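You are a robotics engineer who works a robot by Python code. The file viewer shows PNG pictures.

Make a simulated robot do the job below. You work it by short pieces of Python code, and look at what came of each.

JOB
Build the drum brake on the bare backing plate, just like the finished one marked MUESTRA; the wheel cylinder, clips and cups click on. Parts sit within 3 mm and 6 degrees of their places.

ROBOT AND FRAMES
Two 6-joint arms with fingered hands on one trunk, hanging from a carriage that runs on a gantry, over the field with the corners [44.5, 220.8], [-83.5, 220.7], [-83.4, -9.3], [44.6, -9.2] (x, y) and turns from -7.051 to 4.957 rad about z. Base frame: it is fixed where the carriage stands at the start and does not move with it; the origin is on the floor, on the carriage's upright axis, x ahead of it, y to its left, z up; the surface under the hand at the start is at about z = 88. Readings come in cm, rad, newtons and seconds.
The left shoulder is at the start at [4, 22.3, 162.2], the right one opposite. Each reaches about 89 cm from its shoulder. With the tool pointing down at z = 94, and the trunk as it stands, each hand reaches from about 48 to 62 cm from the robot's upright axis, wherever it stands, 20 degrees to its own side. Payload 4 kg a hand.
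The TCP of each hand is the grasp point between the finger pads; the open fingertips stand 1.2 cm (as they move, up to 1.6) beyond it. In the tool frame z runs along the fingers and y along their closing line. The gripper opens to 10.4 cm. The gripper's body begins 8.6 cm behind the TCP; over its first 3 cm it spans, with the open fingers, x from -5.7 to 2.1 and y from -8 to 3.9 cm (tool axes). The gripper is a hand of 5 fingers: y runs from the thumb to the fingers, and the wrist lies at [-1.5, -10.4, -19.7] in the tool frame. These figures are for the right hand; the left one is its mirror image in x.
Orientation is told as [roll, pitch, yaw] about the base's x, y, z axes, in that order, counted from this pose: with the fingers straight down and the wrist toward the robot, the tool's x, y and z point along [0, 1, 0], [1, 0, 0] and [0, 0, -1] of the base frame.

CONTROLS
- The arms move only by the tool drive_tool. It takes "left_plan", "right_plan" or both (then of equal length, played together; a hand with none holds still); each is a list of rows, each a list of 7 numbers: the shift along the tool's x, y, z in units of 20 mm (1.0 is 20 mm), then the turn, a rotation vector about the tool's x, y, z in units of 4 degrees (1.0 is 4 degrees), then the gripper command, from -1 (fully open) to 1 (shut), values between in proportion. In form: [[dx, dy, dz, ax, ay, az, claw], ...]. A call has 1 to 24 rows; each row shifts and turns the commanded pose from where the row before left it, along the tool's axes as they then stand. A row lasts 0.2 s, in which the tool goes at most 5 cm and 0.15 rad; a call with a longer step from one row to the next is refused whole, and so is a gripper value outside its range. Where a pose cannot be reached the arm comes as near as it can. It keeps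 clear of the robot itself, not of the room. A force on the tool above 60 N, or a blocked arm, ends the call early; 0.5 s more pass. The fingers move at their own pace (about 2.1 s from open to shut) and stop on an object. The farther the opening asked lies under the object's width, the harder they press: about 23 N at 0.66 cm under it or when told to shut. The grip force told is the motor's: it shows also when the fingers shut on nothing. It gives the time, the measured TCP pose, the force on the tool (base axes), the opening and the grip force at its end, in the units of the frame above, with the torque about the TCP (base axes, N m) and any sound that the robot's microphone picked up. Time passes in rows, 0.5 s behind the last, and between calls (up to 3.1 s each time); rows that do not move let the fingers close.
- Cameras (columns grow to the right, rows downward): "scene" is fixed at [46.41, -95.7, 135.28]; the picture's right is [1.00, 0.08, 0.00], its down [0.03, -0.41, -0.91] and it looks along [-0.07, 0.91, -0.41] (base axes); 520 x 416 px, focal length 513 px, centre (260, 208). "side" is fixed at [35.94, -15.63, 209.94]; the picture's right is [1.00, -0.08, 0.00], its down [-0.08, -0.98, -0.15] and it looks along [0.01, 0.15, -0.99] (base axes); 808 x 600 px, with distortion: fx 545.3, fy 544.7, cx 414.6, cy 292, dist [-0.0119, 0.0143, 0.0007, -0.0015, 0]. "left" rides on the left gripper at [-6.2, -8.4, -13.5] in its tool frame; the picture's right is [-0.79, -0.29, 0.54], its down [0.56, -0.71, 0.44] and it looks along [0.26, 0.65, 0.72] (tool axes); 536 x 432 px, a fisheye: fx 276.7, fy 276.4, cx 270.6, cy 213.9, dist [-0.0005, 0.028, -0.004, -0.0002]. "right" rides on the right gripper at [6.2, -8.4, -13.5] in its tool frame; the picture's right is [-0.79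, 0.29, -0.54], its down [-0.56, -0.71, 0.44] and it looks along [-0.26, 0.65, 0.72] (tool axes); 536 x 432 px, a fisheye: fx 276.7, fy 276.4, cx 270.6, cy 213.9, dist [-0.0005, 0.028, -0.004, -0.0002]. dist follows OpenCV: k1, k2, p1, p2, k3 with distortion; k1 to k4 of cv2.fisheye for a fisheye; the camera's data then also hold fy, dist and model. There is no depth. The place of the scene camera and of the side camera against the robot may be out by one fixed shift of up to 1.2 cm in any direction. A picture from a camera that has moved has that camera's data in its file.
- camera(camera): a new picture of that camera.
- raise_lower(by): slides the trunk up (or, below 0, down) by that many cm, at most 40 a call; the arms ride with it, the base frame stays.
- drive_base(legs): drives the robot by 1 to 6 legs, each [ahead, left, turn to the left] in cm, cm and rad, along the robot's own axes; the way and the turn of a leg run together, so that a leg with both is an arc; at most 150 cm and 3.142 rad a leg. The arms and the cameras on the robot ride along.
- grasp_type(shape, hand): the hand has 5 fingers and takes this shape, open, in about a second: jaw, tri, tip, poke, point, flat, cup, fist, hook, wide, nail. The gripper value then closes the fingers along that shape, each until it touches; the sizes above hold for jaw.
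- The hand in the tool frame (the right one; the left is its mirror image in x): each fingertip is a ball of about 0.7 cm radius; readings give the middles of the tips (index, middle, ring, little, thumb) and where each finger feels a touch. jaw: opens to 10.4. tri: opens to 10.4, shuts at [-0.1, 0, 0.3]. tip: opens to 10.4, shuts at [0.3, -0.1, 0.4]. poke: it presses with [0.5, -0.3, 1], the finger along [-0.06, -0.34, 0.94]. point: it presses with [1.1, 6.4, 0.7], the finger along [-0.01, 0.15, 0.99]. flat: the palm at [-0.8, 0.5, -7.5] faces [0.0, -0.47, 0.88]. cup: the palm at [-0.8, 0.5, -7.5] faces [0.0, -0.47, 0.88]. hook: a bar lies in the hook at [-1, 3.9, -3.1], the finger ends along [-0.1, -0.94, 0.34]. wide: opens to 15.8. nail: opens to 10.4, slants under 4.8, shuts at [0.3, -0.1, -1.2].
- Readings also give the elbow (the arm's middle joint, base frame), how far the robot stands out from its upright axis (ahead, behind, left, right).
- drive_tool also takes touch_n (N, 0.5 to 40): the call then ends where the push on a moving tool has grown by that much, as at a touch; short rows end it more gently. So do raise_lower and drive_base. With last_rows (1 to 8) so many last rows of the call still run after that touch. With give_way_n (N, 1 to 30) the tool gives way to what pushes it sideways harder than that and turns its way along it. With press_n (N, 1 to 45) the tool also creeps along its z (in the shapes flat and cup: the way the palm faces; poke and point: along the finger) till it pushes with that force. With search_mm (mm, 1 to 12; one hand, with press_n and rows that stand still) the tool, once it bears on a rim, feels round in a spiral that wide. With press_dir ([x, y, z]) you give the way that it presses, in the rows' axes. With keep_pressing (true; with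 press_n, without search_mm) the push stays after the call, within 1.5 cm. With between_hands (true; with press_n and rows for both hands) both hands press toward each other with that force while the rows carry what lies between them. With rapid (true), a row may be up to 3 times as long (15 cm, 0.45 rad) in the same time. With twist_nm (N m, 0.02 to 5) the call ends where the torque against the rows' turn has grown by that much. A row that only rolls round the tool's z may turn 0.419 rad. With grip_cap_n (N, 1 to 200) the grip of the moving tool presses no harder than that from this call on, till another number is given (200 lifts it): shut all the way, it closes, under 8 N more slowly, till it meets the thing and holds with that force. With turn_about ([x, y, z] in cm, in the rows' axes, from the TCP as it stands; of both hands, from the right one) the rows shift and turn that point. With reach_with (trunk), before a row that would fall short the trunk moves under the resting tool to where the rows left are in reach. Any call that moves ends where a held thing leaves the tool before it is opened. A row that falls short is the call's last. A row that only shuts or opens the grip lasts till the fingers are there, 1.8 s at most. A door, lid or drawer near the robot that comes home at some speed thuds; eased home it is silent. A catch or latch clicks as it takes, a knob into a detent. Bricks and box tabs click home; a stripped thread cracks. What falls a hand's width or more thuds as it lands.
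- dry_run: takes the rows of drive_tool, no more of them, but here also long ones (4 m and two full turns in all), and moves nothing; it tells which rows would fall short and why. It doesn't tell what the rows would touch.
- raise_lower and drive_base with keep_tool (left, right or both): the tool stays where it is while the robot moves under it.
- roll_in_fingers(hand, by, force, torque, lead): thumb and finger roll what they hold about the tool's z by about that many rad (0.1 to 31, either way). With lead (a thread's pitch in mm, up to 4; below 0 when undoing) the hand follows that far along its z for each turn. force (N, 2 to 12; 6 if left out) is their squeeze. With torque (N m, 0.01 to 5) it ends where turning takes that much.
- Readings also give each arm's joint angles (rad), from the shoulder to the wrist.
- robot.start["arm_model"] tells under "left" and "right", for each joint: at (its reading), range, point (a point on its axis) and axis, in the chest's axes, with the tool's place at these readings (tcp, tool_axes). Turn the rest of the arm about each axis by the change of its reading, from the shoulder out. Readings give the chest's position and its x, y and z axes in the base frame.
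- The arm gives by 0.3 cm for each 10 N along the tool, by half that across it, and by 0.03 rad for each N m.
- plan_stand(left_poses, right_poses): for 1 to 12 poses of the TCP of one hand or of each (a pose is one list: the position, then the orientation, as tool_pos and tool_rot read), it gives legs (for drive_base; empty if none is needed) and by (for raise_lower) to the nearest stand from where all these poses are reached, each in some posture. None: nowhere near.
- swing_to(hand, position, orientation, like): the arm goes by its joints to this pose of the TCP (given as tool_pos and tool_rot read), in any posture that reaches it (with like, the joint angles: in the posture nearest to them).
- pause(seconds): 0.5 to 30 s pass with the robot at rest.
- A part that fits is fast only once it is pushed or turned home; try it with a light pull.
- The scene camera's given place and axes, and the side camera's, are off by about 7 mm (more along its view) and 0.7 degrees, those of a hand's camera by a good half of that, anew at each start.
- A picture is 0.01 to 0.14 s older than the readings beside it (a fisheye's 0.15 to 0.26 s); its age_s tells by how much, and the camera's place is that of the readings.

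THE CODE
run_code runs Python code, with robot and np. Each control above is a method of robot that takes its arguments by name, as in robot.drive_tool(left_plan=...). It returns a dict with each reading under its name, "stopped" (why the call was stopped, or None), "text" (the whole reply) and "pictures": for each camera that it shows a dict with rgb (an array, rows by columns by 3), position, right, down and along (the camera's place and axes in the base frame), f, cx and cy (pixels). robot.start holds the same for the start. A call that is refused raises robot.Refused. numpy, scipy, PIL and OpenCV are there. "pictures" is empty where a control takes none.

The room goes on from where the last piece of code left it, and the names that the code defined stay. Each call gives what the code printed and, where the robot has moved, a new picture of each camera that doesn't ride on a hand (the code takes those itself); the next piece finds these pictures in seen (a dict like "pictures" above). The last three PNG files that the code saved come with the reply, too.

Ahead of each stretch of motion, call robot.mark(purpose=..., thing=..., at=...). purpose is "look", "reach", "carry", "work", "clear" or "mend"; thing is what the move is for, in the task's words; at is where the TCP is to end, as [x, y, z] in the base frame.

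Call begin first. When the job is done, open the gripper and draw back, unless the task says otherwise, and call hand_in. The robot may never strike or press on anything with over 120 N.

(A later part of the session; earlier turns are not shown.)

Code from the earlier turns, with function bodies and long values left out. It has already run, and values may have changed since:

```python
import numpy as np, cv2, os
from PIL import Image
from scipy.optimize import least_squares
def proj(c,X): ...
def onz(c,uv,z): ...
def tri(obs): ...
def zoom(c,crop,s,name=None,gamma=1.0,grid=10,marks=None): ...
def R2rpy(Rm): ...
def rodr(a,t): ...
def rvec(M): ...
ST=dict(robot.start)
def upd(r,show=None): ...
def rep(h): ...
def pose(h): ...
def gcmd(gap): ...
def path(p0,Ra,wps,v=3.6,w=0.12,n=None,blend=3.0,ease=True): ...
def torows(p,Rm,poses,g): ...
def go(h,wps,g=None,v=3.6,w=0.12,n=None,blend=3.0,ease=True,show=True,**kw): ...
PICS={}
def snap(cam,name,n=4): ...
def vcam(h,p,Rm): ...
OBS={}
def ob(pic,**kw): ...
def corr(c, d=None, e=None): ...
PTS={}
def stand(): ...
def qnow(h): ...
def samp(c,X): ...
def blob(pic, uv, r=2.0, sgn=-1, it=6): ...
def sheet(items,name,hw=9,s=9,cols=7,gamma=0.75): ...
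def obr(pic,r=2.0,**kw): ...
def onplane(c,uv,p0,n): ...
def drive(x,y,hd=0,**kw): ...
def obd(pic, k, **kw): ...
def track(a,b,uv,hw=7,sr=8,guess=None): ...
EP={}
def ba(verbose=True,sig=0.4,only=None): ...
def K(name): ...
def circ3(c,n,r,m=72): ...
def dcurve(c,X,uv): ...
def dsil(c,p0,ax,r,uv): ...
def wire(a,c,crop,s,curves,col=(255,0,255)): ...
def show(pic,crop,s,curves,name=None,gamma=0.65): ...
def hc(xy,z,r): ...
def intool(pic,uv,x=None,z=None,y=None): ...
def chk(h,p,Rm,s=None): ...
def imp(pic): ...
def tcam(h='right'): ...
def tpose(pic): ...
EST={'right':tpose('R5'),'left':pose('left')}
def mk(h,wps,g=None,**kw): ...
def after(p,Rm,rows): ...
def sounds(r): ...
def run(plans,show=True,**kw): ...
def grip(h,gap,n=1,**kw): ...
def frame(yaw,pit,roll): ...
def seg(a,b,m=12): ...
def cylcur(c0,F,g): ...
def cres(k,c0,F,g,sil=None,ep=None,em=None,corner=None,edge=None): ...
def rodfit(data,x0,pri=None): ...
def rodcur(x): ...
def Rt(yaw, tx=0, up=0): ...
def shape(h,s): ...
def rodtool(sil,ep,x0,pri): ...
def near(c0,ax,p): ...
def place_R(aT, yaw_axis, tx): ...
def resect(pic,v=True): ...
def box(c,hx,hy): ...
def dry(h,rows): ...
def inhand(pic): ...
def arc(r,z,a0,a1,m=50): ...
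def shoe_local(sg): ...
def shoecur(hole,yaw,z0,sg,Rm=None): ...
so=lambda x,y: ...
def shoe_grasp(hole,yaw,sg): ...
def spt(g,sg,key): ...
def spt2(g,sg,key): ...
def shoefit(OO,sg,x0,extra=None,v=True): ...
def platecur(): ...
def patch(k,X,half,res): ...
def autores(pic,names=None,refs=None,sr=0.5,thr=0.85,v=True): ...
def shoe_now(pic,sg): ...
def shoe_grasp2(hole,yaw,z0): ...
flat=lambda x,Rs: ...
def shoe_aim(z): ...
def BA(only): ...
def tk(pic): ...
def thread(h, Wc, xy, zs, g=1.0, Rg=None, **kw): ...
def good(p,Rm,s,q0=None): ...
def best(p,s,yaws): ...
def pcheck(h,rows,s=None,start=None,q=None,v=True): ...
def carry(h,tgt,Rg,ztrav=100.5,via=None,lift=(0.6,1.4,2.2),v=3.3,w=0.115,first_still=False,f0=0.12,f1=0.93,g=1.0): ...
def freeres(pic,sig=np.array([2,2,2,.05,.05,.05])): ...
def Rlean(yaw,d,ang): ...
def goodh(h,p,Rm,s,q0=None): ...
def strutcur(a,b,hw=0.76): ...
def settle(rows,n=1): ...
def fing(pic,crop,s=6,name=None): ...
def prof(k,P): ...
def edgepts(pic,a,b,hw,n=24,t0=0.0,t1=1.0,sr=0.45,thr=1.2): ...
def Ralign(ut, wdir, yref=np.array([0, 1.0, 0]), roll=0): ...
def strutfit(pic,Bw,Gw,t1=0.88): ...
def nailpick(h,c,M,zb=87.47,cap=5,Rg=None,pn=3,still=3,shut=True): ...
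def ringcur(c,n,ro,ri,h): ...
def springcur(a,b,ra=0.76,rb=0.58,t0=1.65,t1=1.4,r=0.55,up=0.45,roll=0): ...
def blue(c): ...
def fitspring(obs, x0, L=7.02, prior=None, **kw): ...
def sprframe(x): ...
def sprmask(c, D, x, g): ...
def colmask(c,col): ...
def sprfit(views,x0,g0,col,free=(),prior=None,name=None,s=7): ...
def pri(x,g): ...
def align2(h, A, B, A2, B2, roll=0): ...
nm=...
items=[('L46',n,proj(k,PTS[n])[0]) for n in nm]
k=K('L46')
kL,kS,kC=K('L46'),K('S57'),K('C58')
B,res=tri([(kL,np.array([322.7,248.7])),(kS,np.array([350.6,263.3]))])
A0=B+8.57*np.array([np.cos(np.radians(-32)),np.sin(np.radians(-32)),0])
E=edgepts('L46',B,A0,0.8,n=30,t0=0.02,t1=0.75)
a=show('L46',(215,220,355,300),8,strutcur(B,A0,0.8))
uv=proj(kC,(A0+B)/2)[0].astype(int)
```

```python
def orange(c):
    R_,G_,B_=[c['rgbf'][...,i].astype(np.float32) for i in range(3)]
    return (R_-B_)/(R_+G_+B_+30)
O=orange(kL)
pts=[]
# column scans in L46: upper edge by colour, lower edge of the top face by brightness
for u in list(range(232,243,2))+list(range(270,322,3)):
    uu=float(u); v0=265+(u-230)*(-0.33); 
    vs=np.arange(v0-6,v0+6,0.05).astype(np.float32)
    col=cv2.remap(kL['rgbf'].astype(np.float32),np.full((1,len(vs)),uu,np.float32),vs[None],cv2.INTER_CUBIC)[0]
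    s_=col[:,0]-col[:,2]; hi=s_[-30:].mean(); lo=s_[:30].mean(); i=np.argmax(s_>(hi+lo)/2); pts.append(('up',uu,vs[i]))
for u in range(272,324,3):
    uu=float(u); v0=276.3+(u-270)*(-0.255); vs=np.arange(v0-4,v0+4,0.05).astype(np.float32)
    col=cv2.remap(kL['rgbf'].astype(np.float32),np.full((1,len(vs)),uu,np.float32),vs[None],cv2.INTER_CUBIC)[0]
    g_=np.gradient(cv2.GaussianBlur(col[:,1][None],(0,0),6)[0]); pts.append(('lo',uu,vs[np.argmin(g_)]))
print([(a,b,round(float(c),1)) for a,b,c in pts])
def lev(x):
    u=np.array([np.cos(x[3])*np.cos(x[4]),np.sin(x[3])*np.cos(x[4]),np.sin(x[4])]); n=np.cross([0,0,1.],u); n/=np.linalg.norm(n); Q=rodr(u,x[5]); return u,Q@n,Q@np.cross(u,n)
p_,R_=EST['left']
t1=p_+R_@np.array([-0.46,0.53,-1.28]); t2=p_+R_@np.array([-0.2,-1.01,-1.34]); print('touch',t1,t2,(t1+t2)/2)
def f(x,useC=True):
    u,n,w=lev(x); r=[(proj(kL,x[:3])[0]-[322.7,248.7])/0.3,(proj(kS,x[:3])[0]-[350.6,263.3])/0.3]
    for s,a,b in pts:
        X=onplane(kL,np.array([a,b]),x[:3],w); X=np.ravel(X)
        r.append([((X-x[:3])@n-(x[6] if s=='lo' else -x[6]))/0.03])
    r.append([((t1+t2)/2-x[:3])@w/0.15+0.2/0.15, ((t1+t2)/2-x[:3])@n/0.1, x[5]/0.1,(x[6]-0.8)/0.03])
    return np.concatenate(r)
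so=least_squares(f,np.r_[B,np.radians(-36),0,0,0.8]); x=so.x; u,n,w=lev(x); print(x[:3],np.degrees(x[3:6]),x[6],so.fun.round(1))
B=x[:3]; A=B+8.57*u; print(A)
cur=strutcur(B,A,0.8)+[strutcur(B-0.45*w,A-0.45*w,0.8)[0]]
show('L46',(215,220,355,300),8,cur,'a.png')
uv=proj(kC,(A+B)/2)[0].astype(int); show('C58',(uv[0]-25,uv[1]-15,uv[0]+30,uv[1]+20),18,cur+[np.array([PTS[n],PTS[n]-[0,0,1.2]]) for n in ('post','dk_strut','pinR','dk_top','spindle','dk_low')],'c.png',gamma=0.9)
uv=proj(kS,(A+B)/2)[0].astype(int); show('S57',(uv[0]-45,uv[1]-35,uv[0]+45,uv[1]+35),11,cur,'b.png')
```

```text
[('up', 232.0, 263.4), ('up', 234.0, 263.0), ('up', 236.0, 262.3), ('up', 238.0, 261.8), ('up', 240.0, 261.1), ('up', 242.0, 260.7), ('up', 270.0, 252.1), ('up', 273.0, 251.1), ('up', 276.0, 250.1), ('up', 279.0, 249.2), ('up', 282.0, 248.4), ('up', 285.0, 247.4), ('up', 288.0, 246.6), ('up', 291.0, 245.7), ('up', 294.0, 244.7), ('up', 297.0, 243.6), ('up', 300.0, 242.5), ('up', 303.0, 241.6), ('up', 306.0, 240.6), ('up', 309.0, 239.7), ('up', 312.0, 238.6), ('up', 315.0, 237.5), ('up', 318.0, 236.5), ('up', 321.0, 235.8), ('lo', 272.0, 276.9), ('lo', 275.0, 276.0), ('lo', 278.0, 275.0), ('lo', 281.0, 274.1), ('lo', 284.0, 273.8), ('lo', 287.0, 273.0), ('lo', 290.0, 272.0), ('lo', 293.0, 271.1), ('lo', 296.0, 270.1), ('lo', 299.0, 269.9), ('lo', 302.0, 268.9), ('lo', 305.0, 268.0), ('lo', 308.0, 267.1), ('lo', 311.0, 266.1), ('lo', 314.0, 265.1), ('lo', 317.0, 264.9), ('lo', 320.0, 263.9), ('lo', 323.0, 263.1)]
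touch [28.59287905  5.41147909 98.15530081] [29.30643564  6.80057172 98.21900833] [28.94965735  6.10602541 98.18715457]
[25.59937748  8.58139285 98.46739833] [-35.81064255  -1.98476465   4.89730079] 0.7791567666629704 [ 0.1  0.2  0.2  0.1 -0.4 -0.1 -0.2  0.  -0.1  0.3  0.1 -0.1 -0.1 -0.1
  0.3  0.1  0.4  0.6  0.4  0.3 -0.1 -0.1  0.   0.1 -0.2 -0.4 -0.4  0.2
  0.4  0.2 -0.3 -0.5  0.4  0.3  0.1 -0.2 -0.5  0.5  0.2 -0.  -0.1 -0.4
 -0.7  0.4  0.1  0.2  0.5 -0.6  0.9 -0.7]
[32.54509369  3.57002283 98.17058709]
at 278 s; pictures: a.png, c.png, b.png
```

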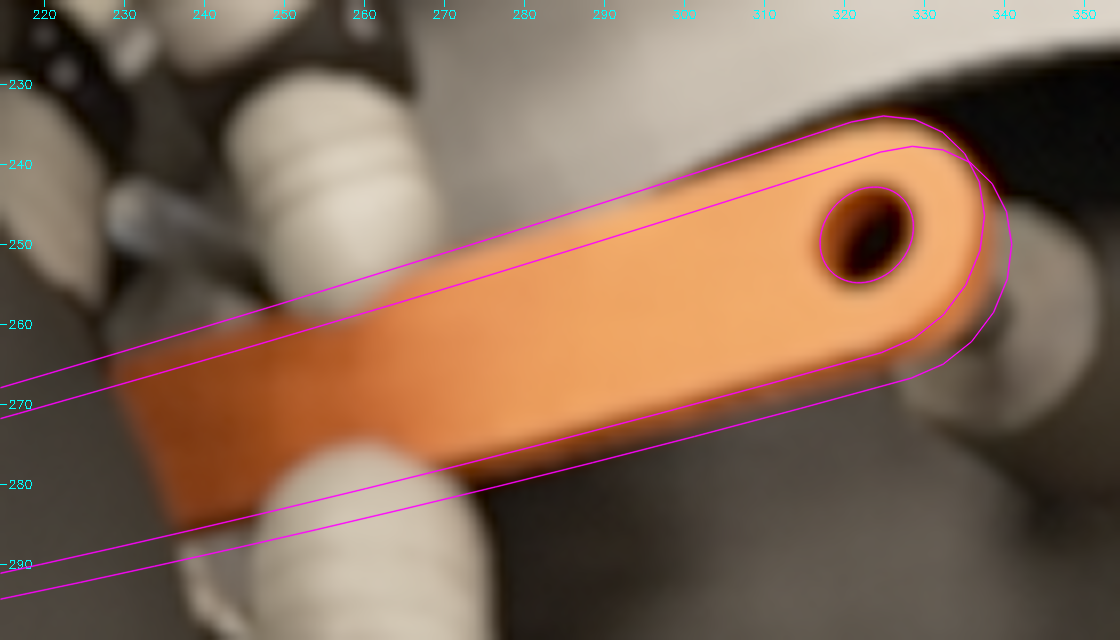

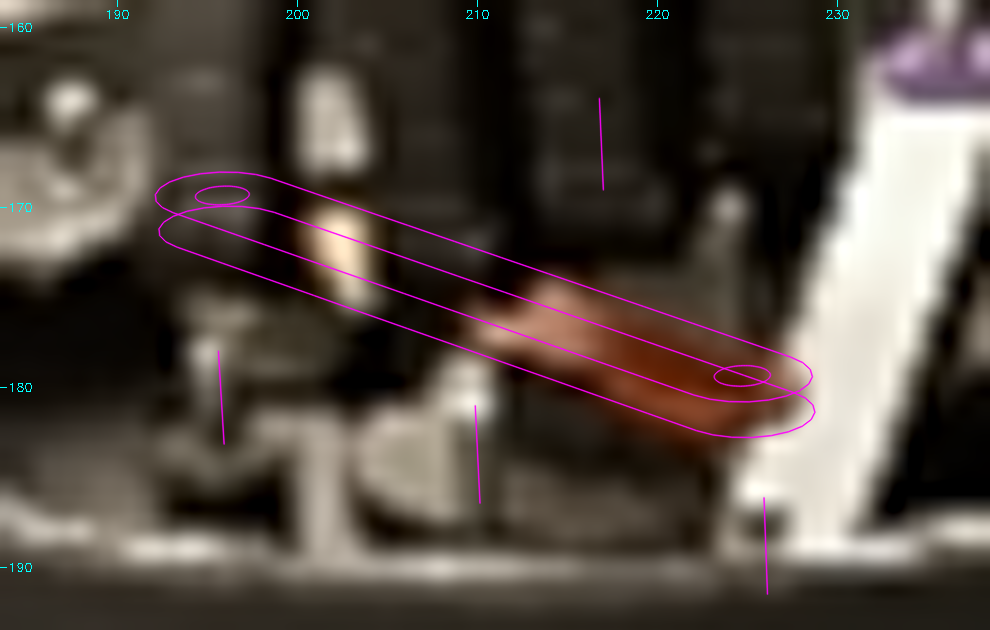

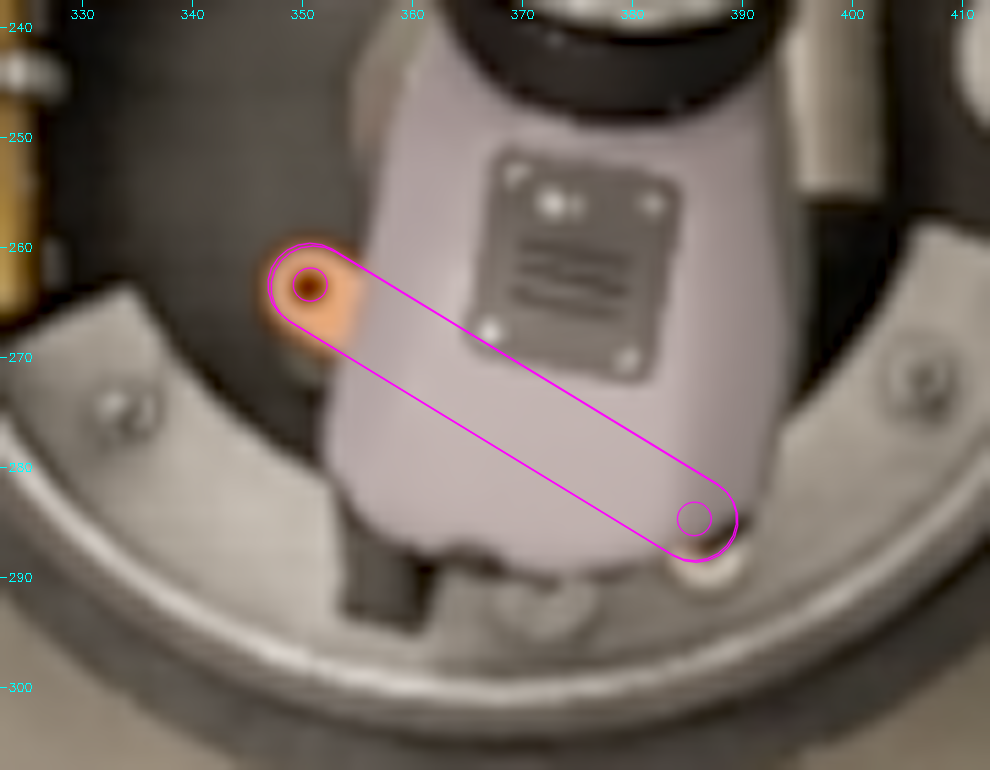

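```python
print(ST['left_fingertips']); print(ST.get('left_touch'))
p_,R_=EST['left']; print(kL['position'])
T=np.array(ST['left_fingertips'])
print((p_+T@R_.T).round(2))
d=(A-kL['position']); d/=np.linalg.norm(d); A1=A+d*0.1; print(A1)
pa=np.r_[PTS['dk_strut'][:2],97.4]; pb=np.r_[PTS['post'][:2],97.4]
pg,Rg=align2('left',B,A1,pb,pa); print(pg,np.degrees(R2rpy(Rg)))
print((pg+T@Rg.T).round(2))
for n in ('pinR','spindle','dk_strut','post'): print(n,(Rg.T@(PTS[n]-(pg-[0,0,1.15]))).round(2))
```

```text
[[-0.81, 0.8, -1.24], [1.0, -0.27, -5.85], [2.72, -0.49, -6.5], [4.36, -0.68, -6.97], [0.0, -1.52, -1.25]]
[[-0.46, 0.53, -1.28], None, None, None, [-0.2, -1.01, -1.34]]
[ 25.42710184  15.71379158 110.46908445]
[[ 28.18   5.26  98.11]
 [ 30.21   5.73 102.73]
 [ 31.92   5.42 103.39]
 [ 33.53   5.1  103.86]
 [ 29.65   7.23  98.13]]
[32.58317415  3.50505501 98.10479149]
[29.32300684  5.4848762  96.00288137] [   2.44775704   -0.64905823 -104.05104017]
[[ 28.3    4.93  97.22]
 [ 30.13   5.63 101.89]
 [ 31.83   5.44 102.61]
 [ 33.44   5.24 103.14]
 [ 29.64   6.99  97.23]]
pinR [ 0.96  2.41 -3.05]
spindle [-1.38 -6.97 -3.67]
dk_strut [ 3.89  1.13 -1.69]
post [-4.21 -1.57 -2.02]
at 278 s; pictures: none, as the robot has not moved
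```

```python
print(onz(kL,np.array([[255,325],[258,300],[270,325]]),99.3))
LVt=[R_.T@(B-p_),R_.T@(A1-p_)]
pa=np.r_[PTS['dk_strut'][:2],97.25]; pb=np.r_[PTS['post'][:2],97.3]
pg,Rg=align2('left',B,A1,pb,pa,roll=-2)
robot.mark(purpose='carry',thing='orange lever',at=[float(pg[0]),float(pg[1]),95.0])
rows=settle(mk('left',[(pg,Rg)],v=0.5,w=0.03,n=3),2)
if pcheck('left',rows):
    r=run({'left':rows},touch_n=2.5); print(r.get('left_touch'))
    snap('left','L47'); snap('side','S58'); snap('scene','C59')
    print(autores('L47',refs=['L46'])[0], EST['left'][0])
    p_,R_=tpose('L47'); B,A=[p_+R_@t for t in LVt]; print(B,A)
    show('L47',(215,220,375,310),7,strutcur(B,A,0.78)+platecur()+[hc(PTS['post'],96.68,0.17)],'a.png')
```

```text
[[30.53918115  9.2780005  99.3       ]
 [29.6359635   8.37884893 99.3       ]
 [29.89317321  9.85915276 99.3       ]]
ik ok True n 5 min margin 0.72  min q2 0.36  min|q5| 1.06  min elbow 1.78  max step 0.06
  > right_mean force: [0.32, -0.08, -0.18]
  > left joints allow a turn about the tool's z of: [1.571, -2.094]
left t 278.9 pos [29.37, 5.49, 95.89] rpy [   1.5   -2.5 -104. ] F [-1.8, -0.5, -0.4] gap 0.79 grip 11.1 q [-0.31  0.36  0.    1.78  0.94 -1.05 -1.1 ]
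   read - aim [ 0.08  0.04  0.01 -0.08  0.03  0.03] T [-0.02, -0.04, 0.01]
[[-0.48, 0.5, -1.15], None, None, None, [-0.16, -0.99, -1.33]]
L47 landmarks found: ['dk_low']
[29.27517546  5.58855405 95.68151312] [29.29002846  5.44817327 95.88232664]
[25.48838282  8.23457576 97.08741593] [32.78174697  3.59990814 97.05911387]
at 279 s; pictures: scene, side, a.png
```

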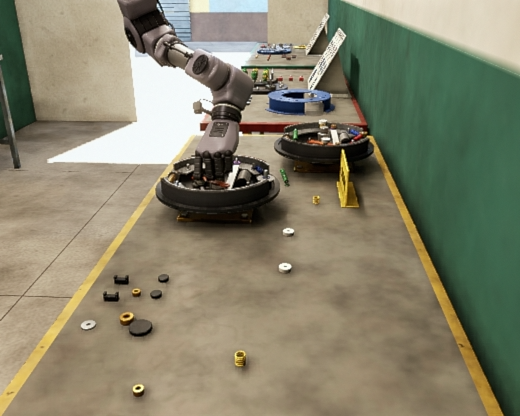

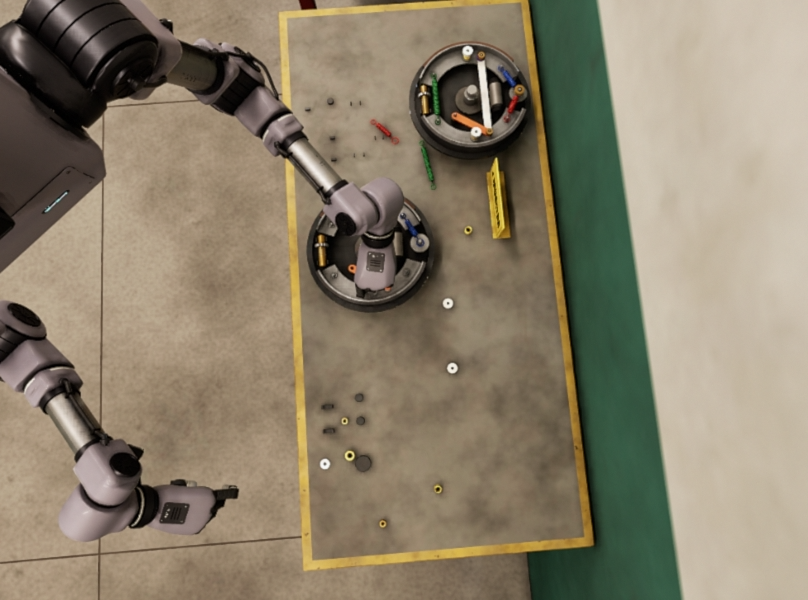

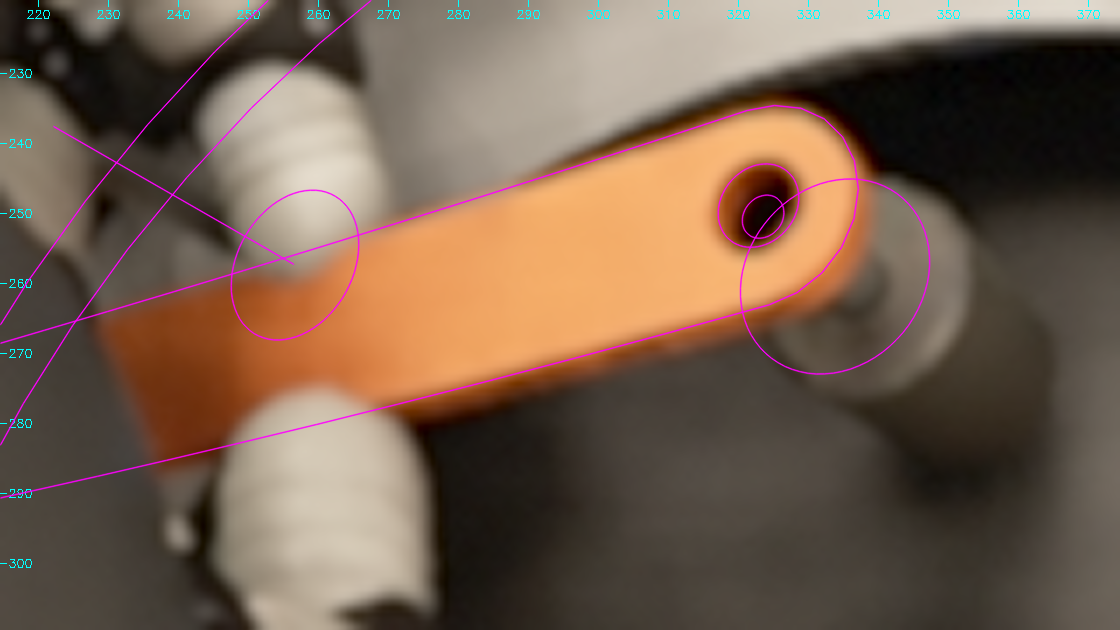

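```python
EP['L47']=EP['L46'].copy(); k=K('L47')
nm=['dk_top','rd_low','dk_low','washB','clipB','clipC','spindle']
sheet([('L47',n,proj(k,PTS[n])[0]) for n in nm],'sh.png')
print(tpose('L47')[0])
p_,R_=tpose('L47'); B,A=[p_+R_@t for t in LVt]; print(B,A)
cur=strutcur(B,A,0.78)
show('L47',(160,140,536,432),3,platecur()+cur+[hc(PTS['post'],96.68,0.17),hc(PTS['post'],95.35,0.28)],'a.png')
kS=K('S58'); uv=proj(kS,(A+B)/2)[0].astype(int); show('S58',(uv[0]-45,uv[1]-35,uv[0]+45,uv[1]+35),11,cur+[hc(PTS[n],PTS[n][2],0.2) for n in ('dk_low','dk_top','dk_strut','post')],'b.png')
```

```text
[29.3846326   5.33073701 95.71269954]
[25.59784638  7.973821   97.12413469] [32.89153054  3.33972711 97.08604818]
at 279 s; pictures: sh.png, a.png, b.png
```

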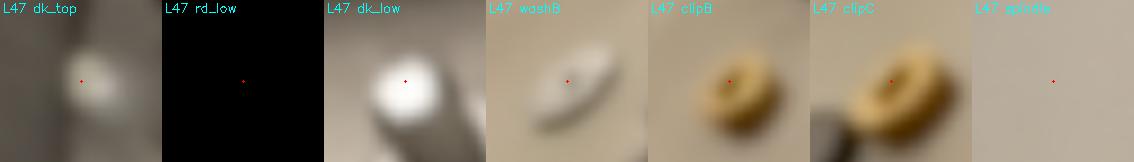

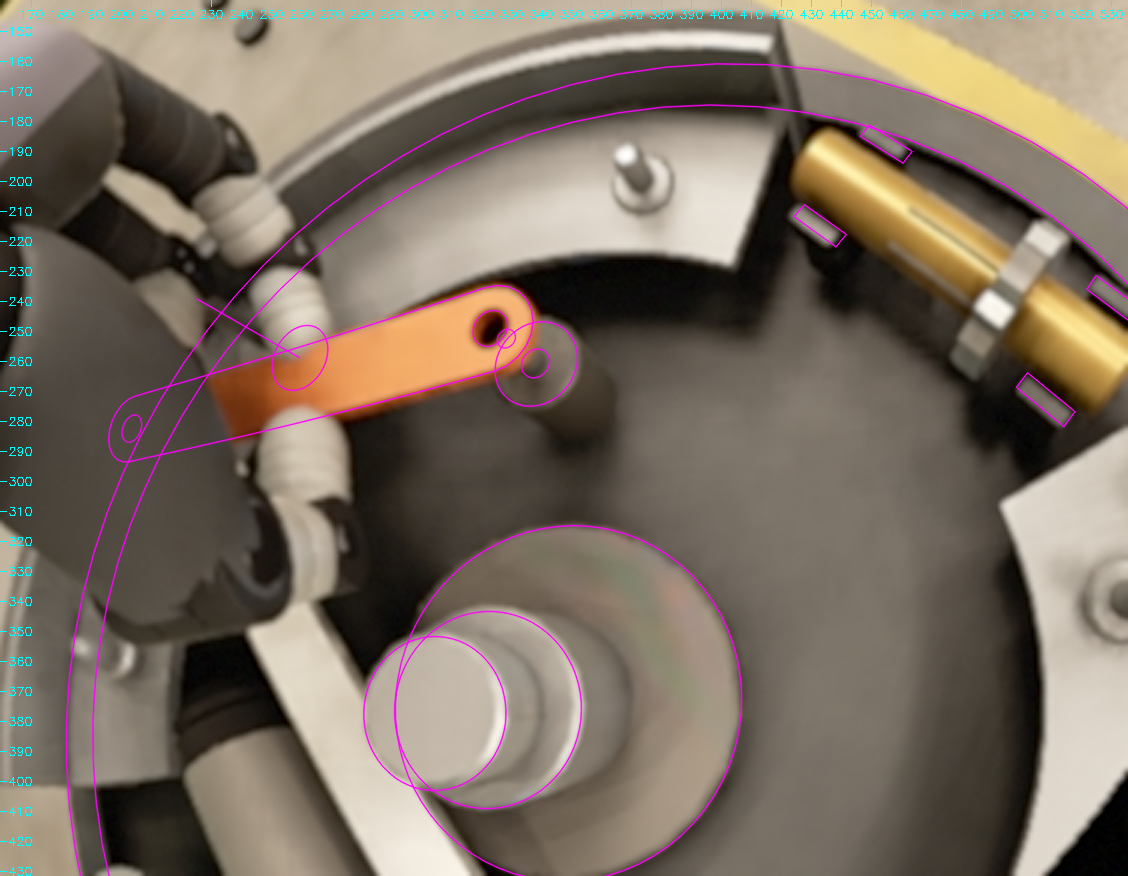

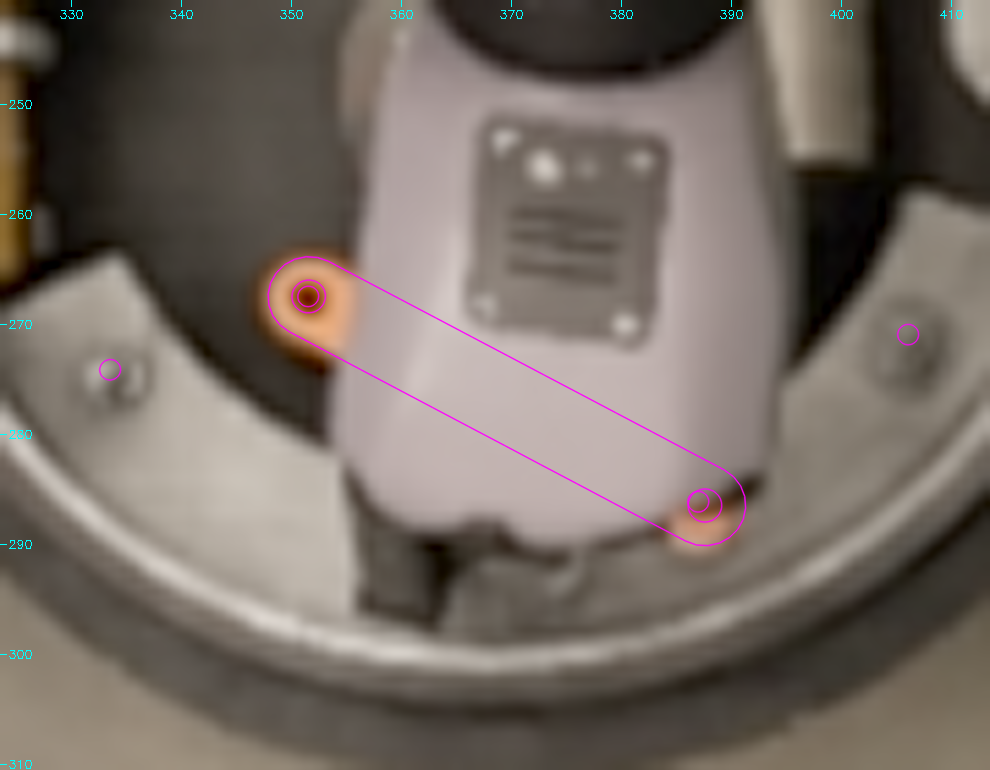

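```python
obd('L47',k,dk_top=(8,0),dk_low=(1,9),washB=(6,0),clipB=(4,-1),clipC=(3,1),spindle=(-2,0)); resect('L47')
EST['left']=tpose('L47'); p_,R_=EST['left']; B,A=[p_+R_@t for t in LVt]; print(p_,B,A)
pa=np.r_[PTS['dk_strut'][:2],97.05]; pb=np.r_[PTS['post'][:2],97.05]
pg,Rg=align2('left',B,A,pb,pa); print(pg-p_,np.degrees(rvec(Rg@R_.T)))
Wc=(LVt[0]+LVt[1])/2
r=thread('left',Wc,(pa+pb)/2,[97.05,96.9,96.75,96.6,96.45,96.3,96.15],Rg=Rg,touch_n=2.5); print(r.get('left_touch'))
```

```text
L47 [-0.21 -0.14  0.11] [-0.12 -0.06  0.  ] {'spindle': 0.1, 'washB': 0.2, 'clipB': 0.4, 'clipC': 0.2, 'dk_low': 0.3, 'dk_top': 0.2}
[29.36390788  5.35381507 95.79029548] [25.57087477  7.99287115 97.1924634 ] [32.87160178  3.36977064 97.1716685 ]
[-0.06660741  0.09061864 -0.13135022] [-0.07386321 -0.11642408 -0.09761154]
STOPPED: stopped in row 3 (left hand): the force on the tool changed by as much as was asked; the commanded pose now lies on the row's line, as far along as the tool got
  > left joints allow a turn about the tool's z of: [1.571, -2.094]
  > stopped in row 3 (left hand): the force on the tool changed by as much as was asked; the commanded pose now lies on the row's line, as far along as the tool got
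left t 280.1 pos [29.3, 5.45, 95.76] rpy [   1.5   -2.5 -104. ] F [-0.3, 0.2, 1.0] gap 0.79 grip 10.5 q [-0.31  0.36  0.    1.78  0.94 -1.05 -1.11]
   read - aim [0.   0.01 1.   0.08 0.33 0.03] T [-0.02, -0.03, -0.03]
[[-0.47, 0.46, -1.17], [0.94, 2.45, -2.27], None, None, [-0.27, -1.07, -1.31]]
at 280 s; pictures: scene, side
```

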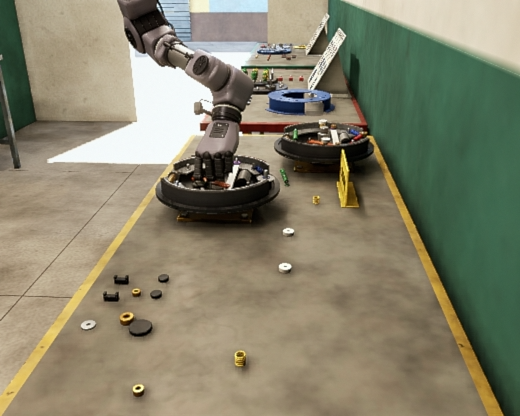

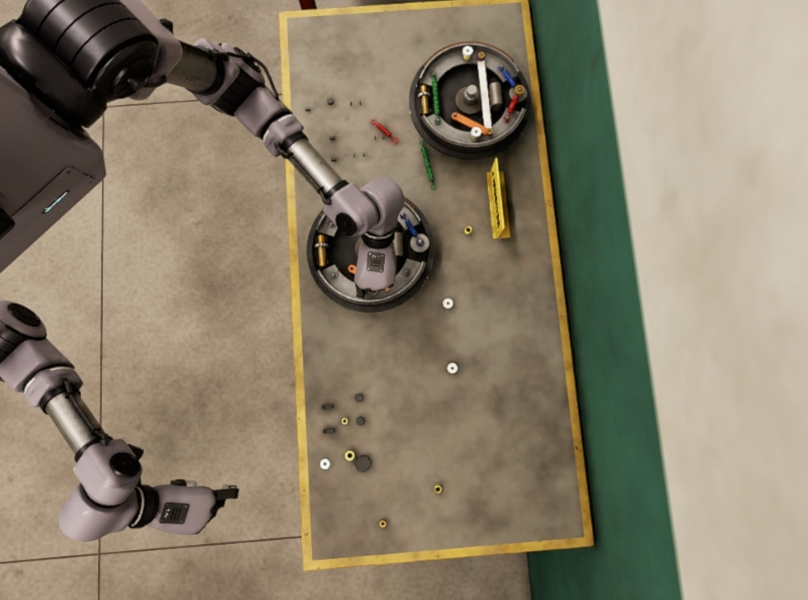

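```python
off=tpose('L47')[0]-PICS['L47']['tp']
p_=pose('left')[0]+off; R_=Rg.copy(); EST['left']=(p_,R_)
B,A=[p_+R_@t for t in LVt]; print(B,A)
u=(A-B)/np.linalg.norm(A-B); Wm=Wc+R_.T@np.array([0,0,-0.15]); c0=p_+R_@Wm; print(c0)
poses=[]
for ang,dz in [(3,0.0),(6,0.06),(9,0.15),(12,0.25),(14,0.35),(15,0.45)]:
    Q=rodr(u,np.radians(-ang))@R_; poses.append((np.r_[((pa+pb)/2)[:2],c0[2]-dz]-Q@Wm,Q))
rows=settle(torows(p_,R_,poses,1.0),1)
if pcheck('left',rows):
    r=run({'left':rows},touch_n=3); print(r.get('left_touch'))
    snap('left','L48'); snap('side','S59'); snap('scene','C60')
    zoom(K('L48'),(200,200,400,330),5,'a.png',0.7)
    zoom(K('C60'),(180,155,250,200),14,'b.png',0.9)
```

```text
[25.50253993  7.96113216 97.05135022] [32.79540134  3.32558711 97.05135022]
[29.14897064  5.64335964 96.90135022]
ik ok True n 7 min margin 0.76  min q2 0.39  min|q5| 0.96  min elbow 1.61  max step 0.10
  > left joints allow a turn about the tool's z of: [1.92, -3.84]
left t 281.9 pos [29.31, 5.38, 95.47] rpy [  -3.3  -16.7 -102.8] F [-1.2, -0.6, 0.1] gap 0.79 grip 10.7 q [-0.3   0.49  0.    1.62  1.45 -0.96 -1.37]
   read - aim [0.18 0.2  0.17 0.1  0.23 0.29] T [-0.02, -0.01, -0.03]
[[-0.51, 0.44, -1.19], None, None, None, [-0.33, -0.96, -1.31]]
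at 282 s; pictures: scene, side, a.png, b.png
```

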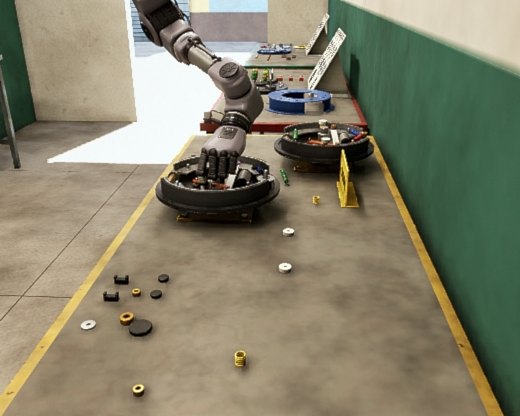

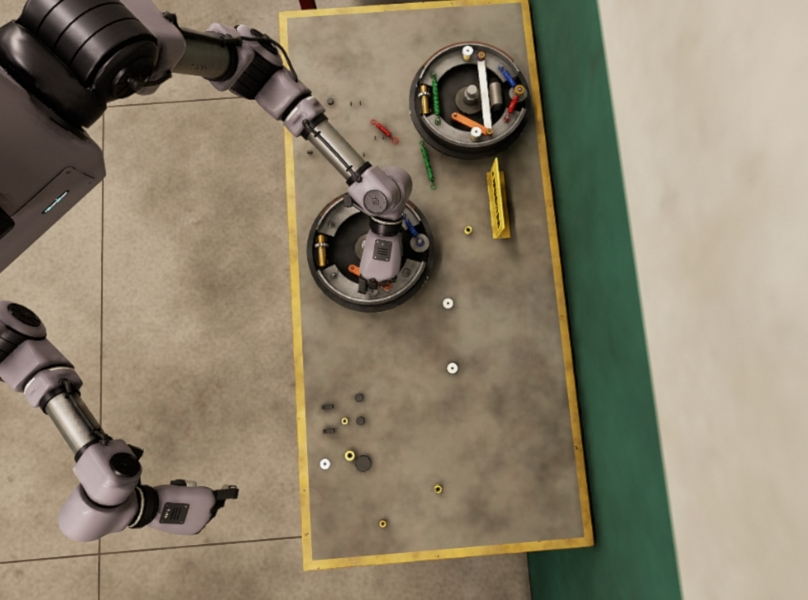

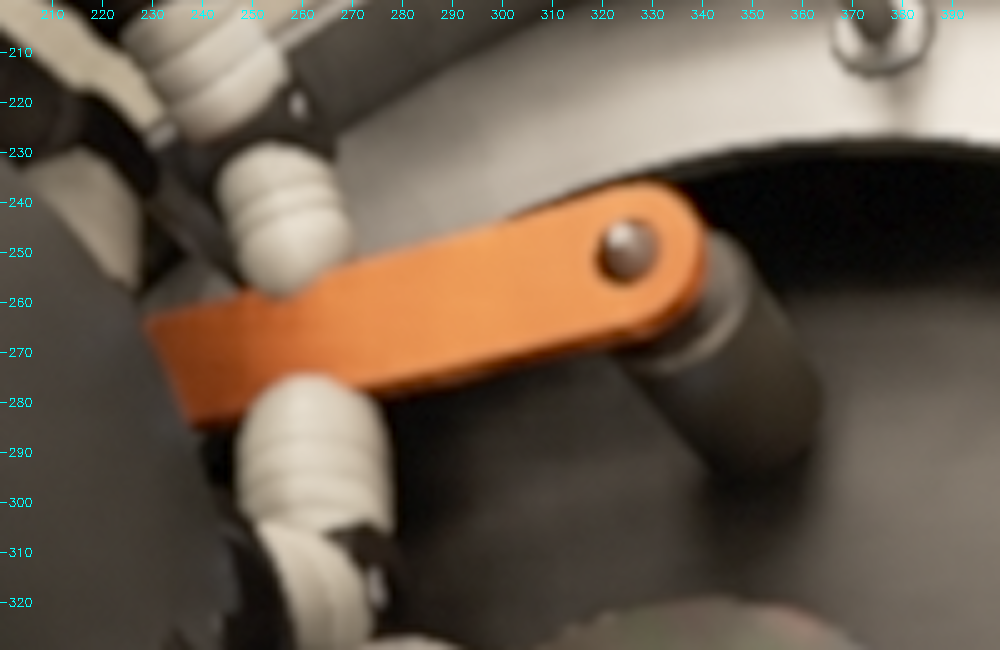

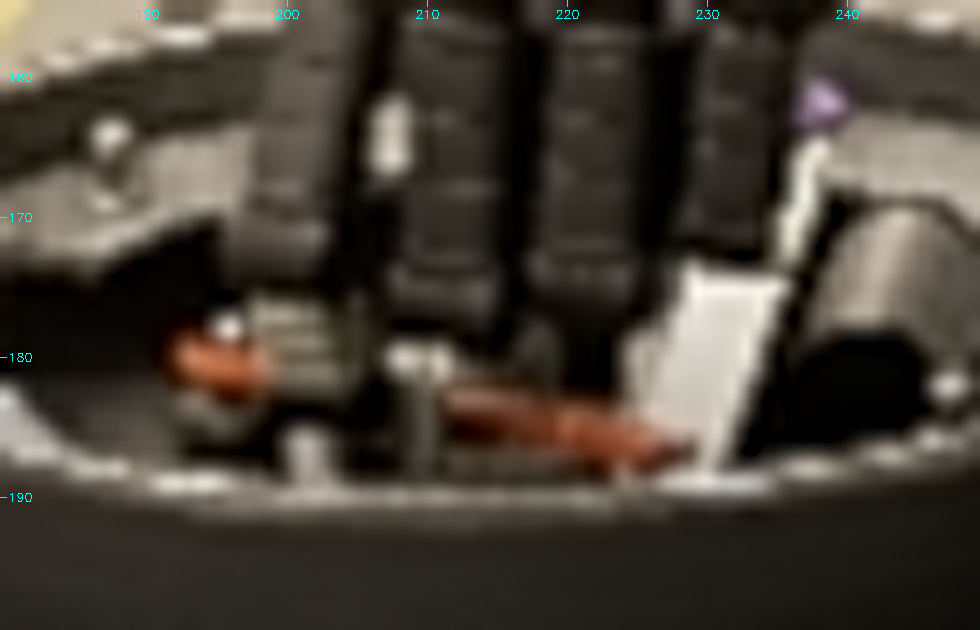

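```python
EP['L48']=EP['L47'].copy(); k=K('L48')
nm=['dk_top','rd_low','dk_low','washB','clipB','clipC','spindle','post','pinR']
sheet([('L48',n,proj(k,PTS[n])[0]) for n in nm],'sh.png',cols=9)
a=np.r_[PTS['dk_strut'][:2],96.6]; b=np.r_[PTS['post'][:2],96.6]
cur=strutcur(b,a,0.78)
im1=show('S59',(340,255,405,305),15,[hc(PTS[n],PTS[n][2],0.1) for n in ('dk_low','dk_top','dk_strut','post')],'a.png',gamma=0.55)
im2=show('C60',(188,170,238,195),20,[hc(PTS[n],PTS[n][2],0.05) for n in ('dk_low','dk_top','dk_strut','post','pinR')],'b.png',gamma=0.8)
```

```text
at 282 s; pictures: sh.png, a.png, b.png
```

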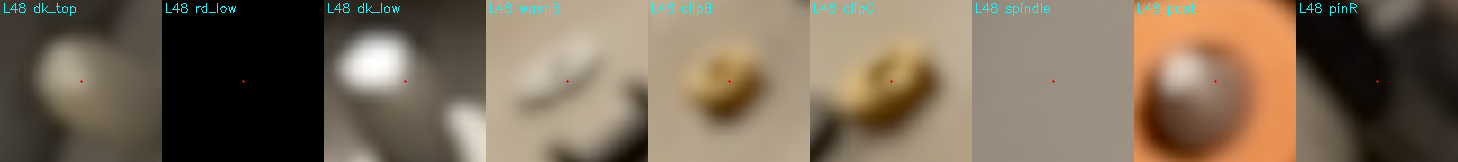

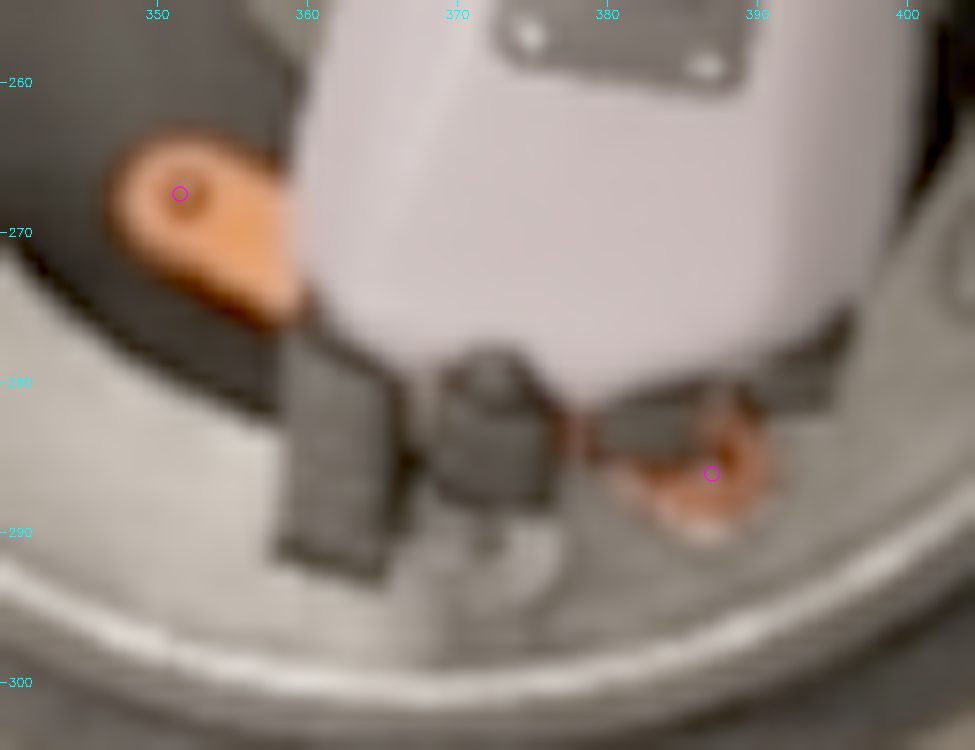

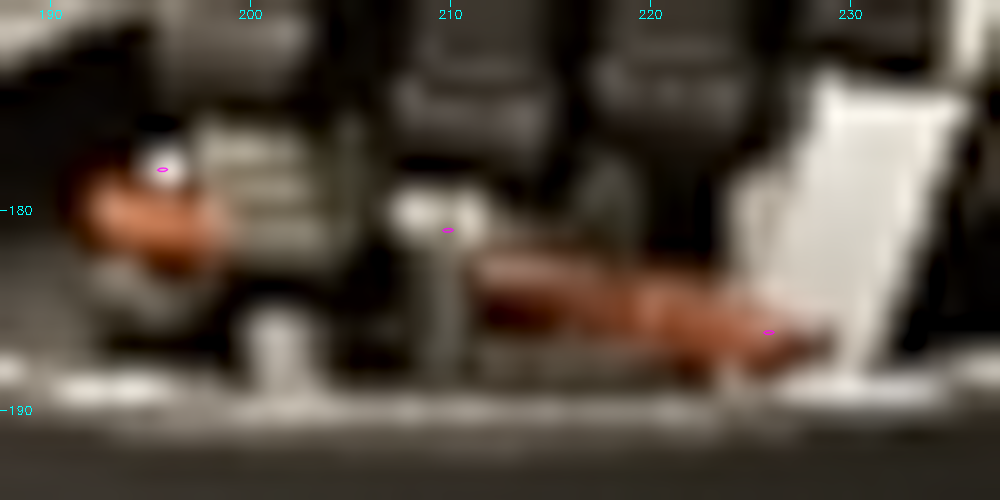

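```python
obd('L48',k,dk_top=(-15,-12),dk_low=(-29,-21),washB=(-6,-9),clipB=(-5,-9),clipC=(-5,-9),post=(-30,-10)); resect('L48')
kL=K('L48'); kS=K('S59'); kC=K('C60'); print(tpose('L48')[0],pose('left')[0],EST['left'][0])
pts=[]
for u in list(range(232,243,2))+list(range(270,322,3)):
    uu=float(u); v0=263.5+(u-230)*(-0.30); 
    vs=np.arange(v0-6,v0+6,0.05).astype(np.float32)
    col=cv2.remap(kL['rgbf'].astype(np.float32),np.full((1,len(vs)),uu,np.float32),vs[None],cv2.INTER_CUBIC)[0]
    s_=col[:,0]-col[:,2]; hi=s_[-30:].mean(); lo=s_[:30].mean(); i=np.argmax(s_>(hi+lo)/2); pts.append(('up',uu,vs[i]))
for u in range(278,324,3):
    uu=float(u); v0=277+(u-278)*(-0.25); vs=np.arange(v0-4,v0+4,0.05).astype(np.float32)
    col=cv2.remap(kL['rgbf'].astype(np.float32),np.full((1,len(vs)),uu,np.float32),vs[None],cv2.INTER_CUBIC)[0]
    g_=np.gradient(cv2.GaussianBlur(col[:,1][None],(0,0),6)[0]); pts.append(('lo',uu,vs[np.argmin(g_)]))
def f(x):
    u,n,w=lev(x); r=[(proj(kL,x[:3])[0]-[325.0,249.7])/0.3,(proj(kS,x[:3])[0]-[351.8,267.4])/0.3,(proj(kS,x[:3]+8.57*u)[0]-[387.2,285.4])/0.5]
    for s,a,b in pts:
        X=np.ravel(onplane(kL,np.array([a,b]),x[:3],w)); r.append([((X-x[:3])@n-(x[6] if s=='lo' else -x[6]))/0.03])
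    r.append([(x[5]+0.2)/0.1,(x[6]-0.78)/0.02])
    return np.concatenate(r)
so=least_squares(f,np.r_[b,np.radians(-32),0,-0.2,0.8]); x=so.x; u,n,w=lev(x); print(x[:3],np.degrees(x[3:6]),x[6],so.fun[:6].round(1))
B=x[:3]; A=B+8.57*u; print(A)
cur=strutcur(B,A,0.78)
show('L48',(215,220,355,300),8,cur,'a.png')
show('C60',(188,170,238,195),20,cur,'b.png',gamma=0.8)
show('S59',(340,255,405,305),15,cur,'c.png',gamma=0.55)
```

```text
L48 [-0.03 -0.09  0.07] [-0.22 -0.14  0.11] {'post': 0.7, 'washB': 0.3, 'clipB': 0.3, 'clipC': 0.3, 'dk_low': 0.7, 'dk_top': 0.5}
[29.31419742  5.21906035 95.34700744] [29.31  5.38 95.47] [29.12865588  5.17911396 95.30444234]
[25.63536652  8.12080368 96.44085998] [-32.0197321    2.45787139 -12.09131593] 0.7819037621607948 [ 0.6  1.3  0.7 -0.2  0.7  0.2]
[32.89488953  3.58107319 96.80838266]
at 282 s; pictures: a.png, b.png, c.png
```

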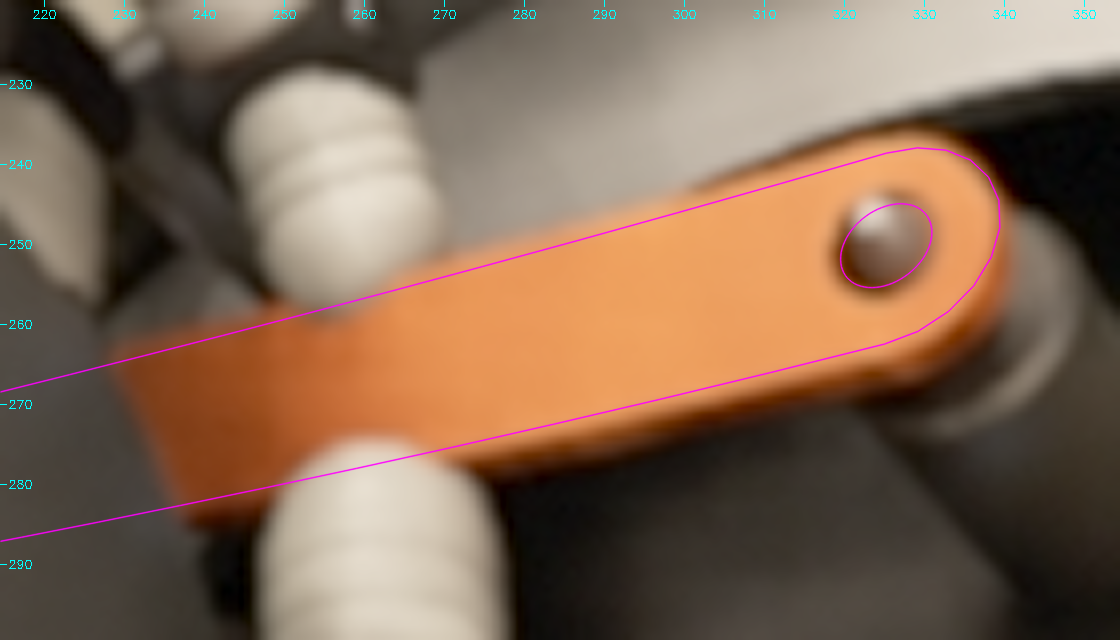

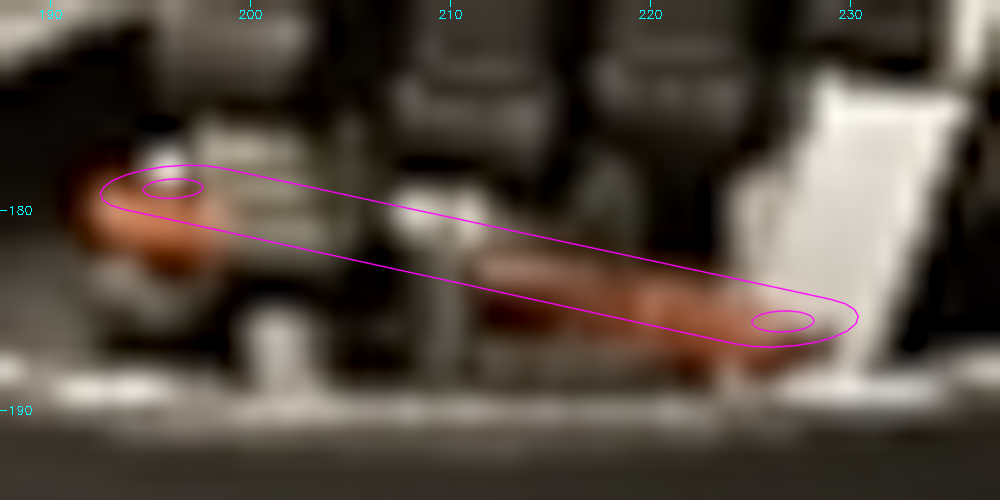

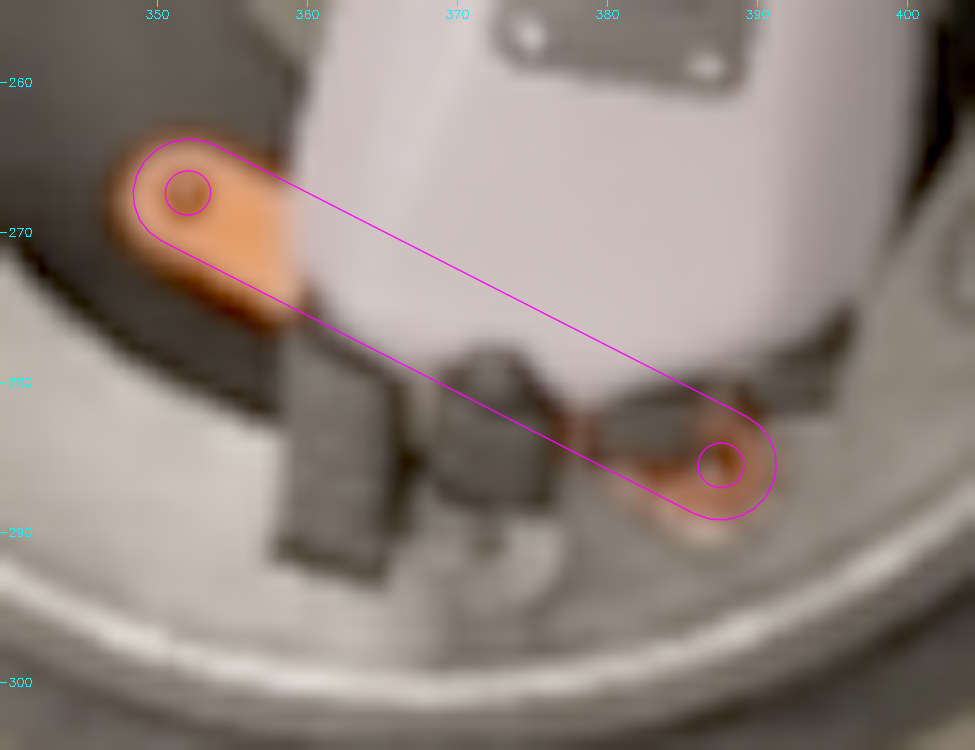

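```python
p_,R_=EST['left']
rows=settle(torows(p_,R_,[(p_+[-0.08,-0.07,-0.04],R_),(p_+[-0.1,-0.09,-0.16],R_)],1.0),1)
r=run({'left':rows},touch_n=3); print(r.get('left_touch'))
snap('left','L49'); snap('side','S60'); snap('scene','C61')
zoom(K('L49'),(200,200,400,330),5,'a.png',0.7)
show('C61',(188,170,238,195),20,[hc(PTS[n],PTS[n][2],0.05) for n in ('dk_strut','post','pinR')],'b.png',gamma=0.8)
show('S60',(340,255,405,305),15,[hc(PTS[n],PTS[n][2],0.1) for n in ('dk_strut','post')],'c.png',gamma=0.55)
```

```text
STOPPED: stopped in row 3 (left hand): the force on the tool changed by as much as was asked; the commanded pose now lies on the row's line, as far along as the tool got
  > left joints allow a turn about the tool's z of: [1.92, -4.014]
  > stopped in row 3 (left hand): the force on the tool changed by as much as was asked; the commanded pose now lies on the row's line, as far along as the tool got
left t 283.1 pos [29.23, 5.4, 95.1] rpy [  -3.4  -16.7 -102.9] F [0.0, -1.7, 1.1] gap 0.79 grip 10.9 q [-0.29  0.48  0.    1.61  1.45 -0.96 -1.38]
   read - aim [ 0.2   0.31 -0.04  0.07  0.34  0.2 ] T [-0.01, -0.01, -0.04]
[[-0.56, 0.5, -1.22], [0.77, 2.78, -2.3], None, None, [-0.2, -1.04, -1.28]]
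at 283 s; pictures: scene, side, a.png, b.png, c.png
```

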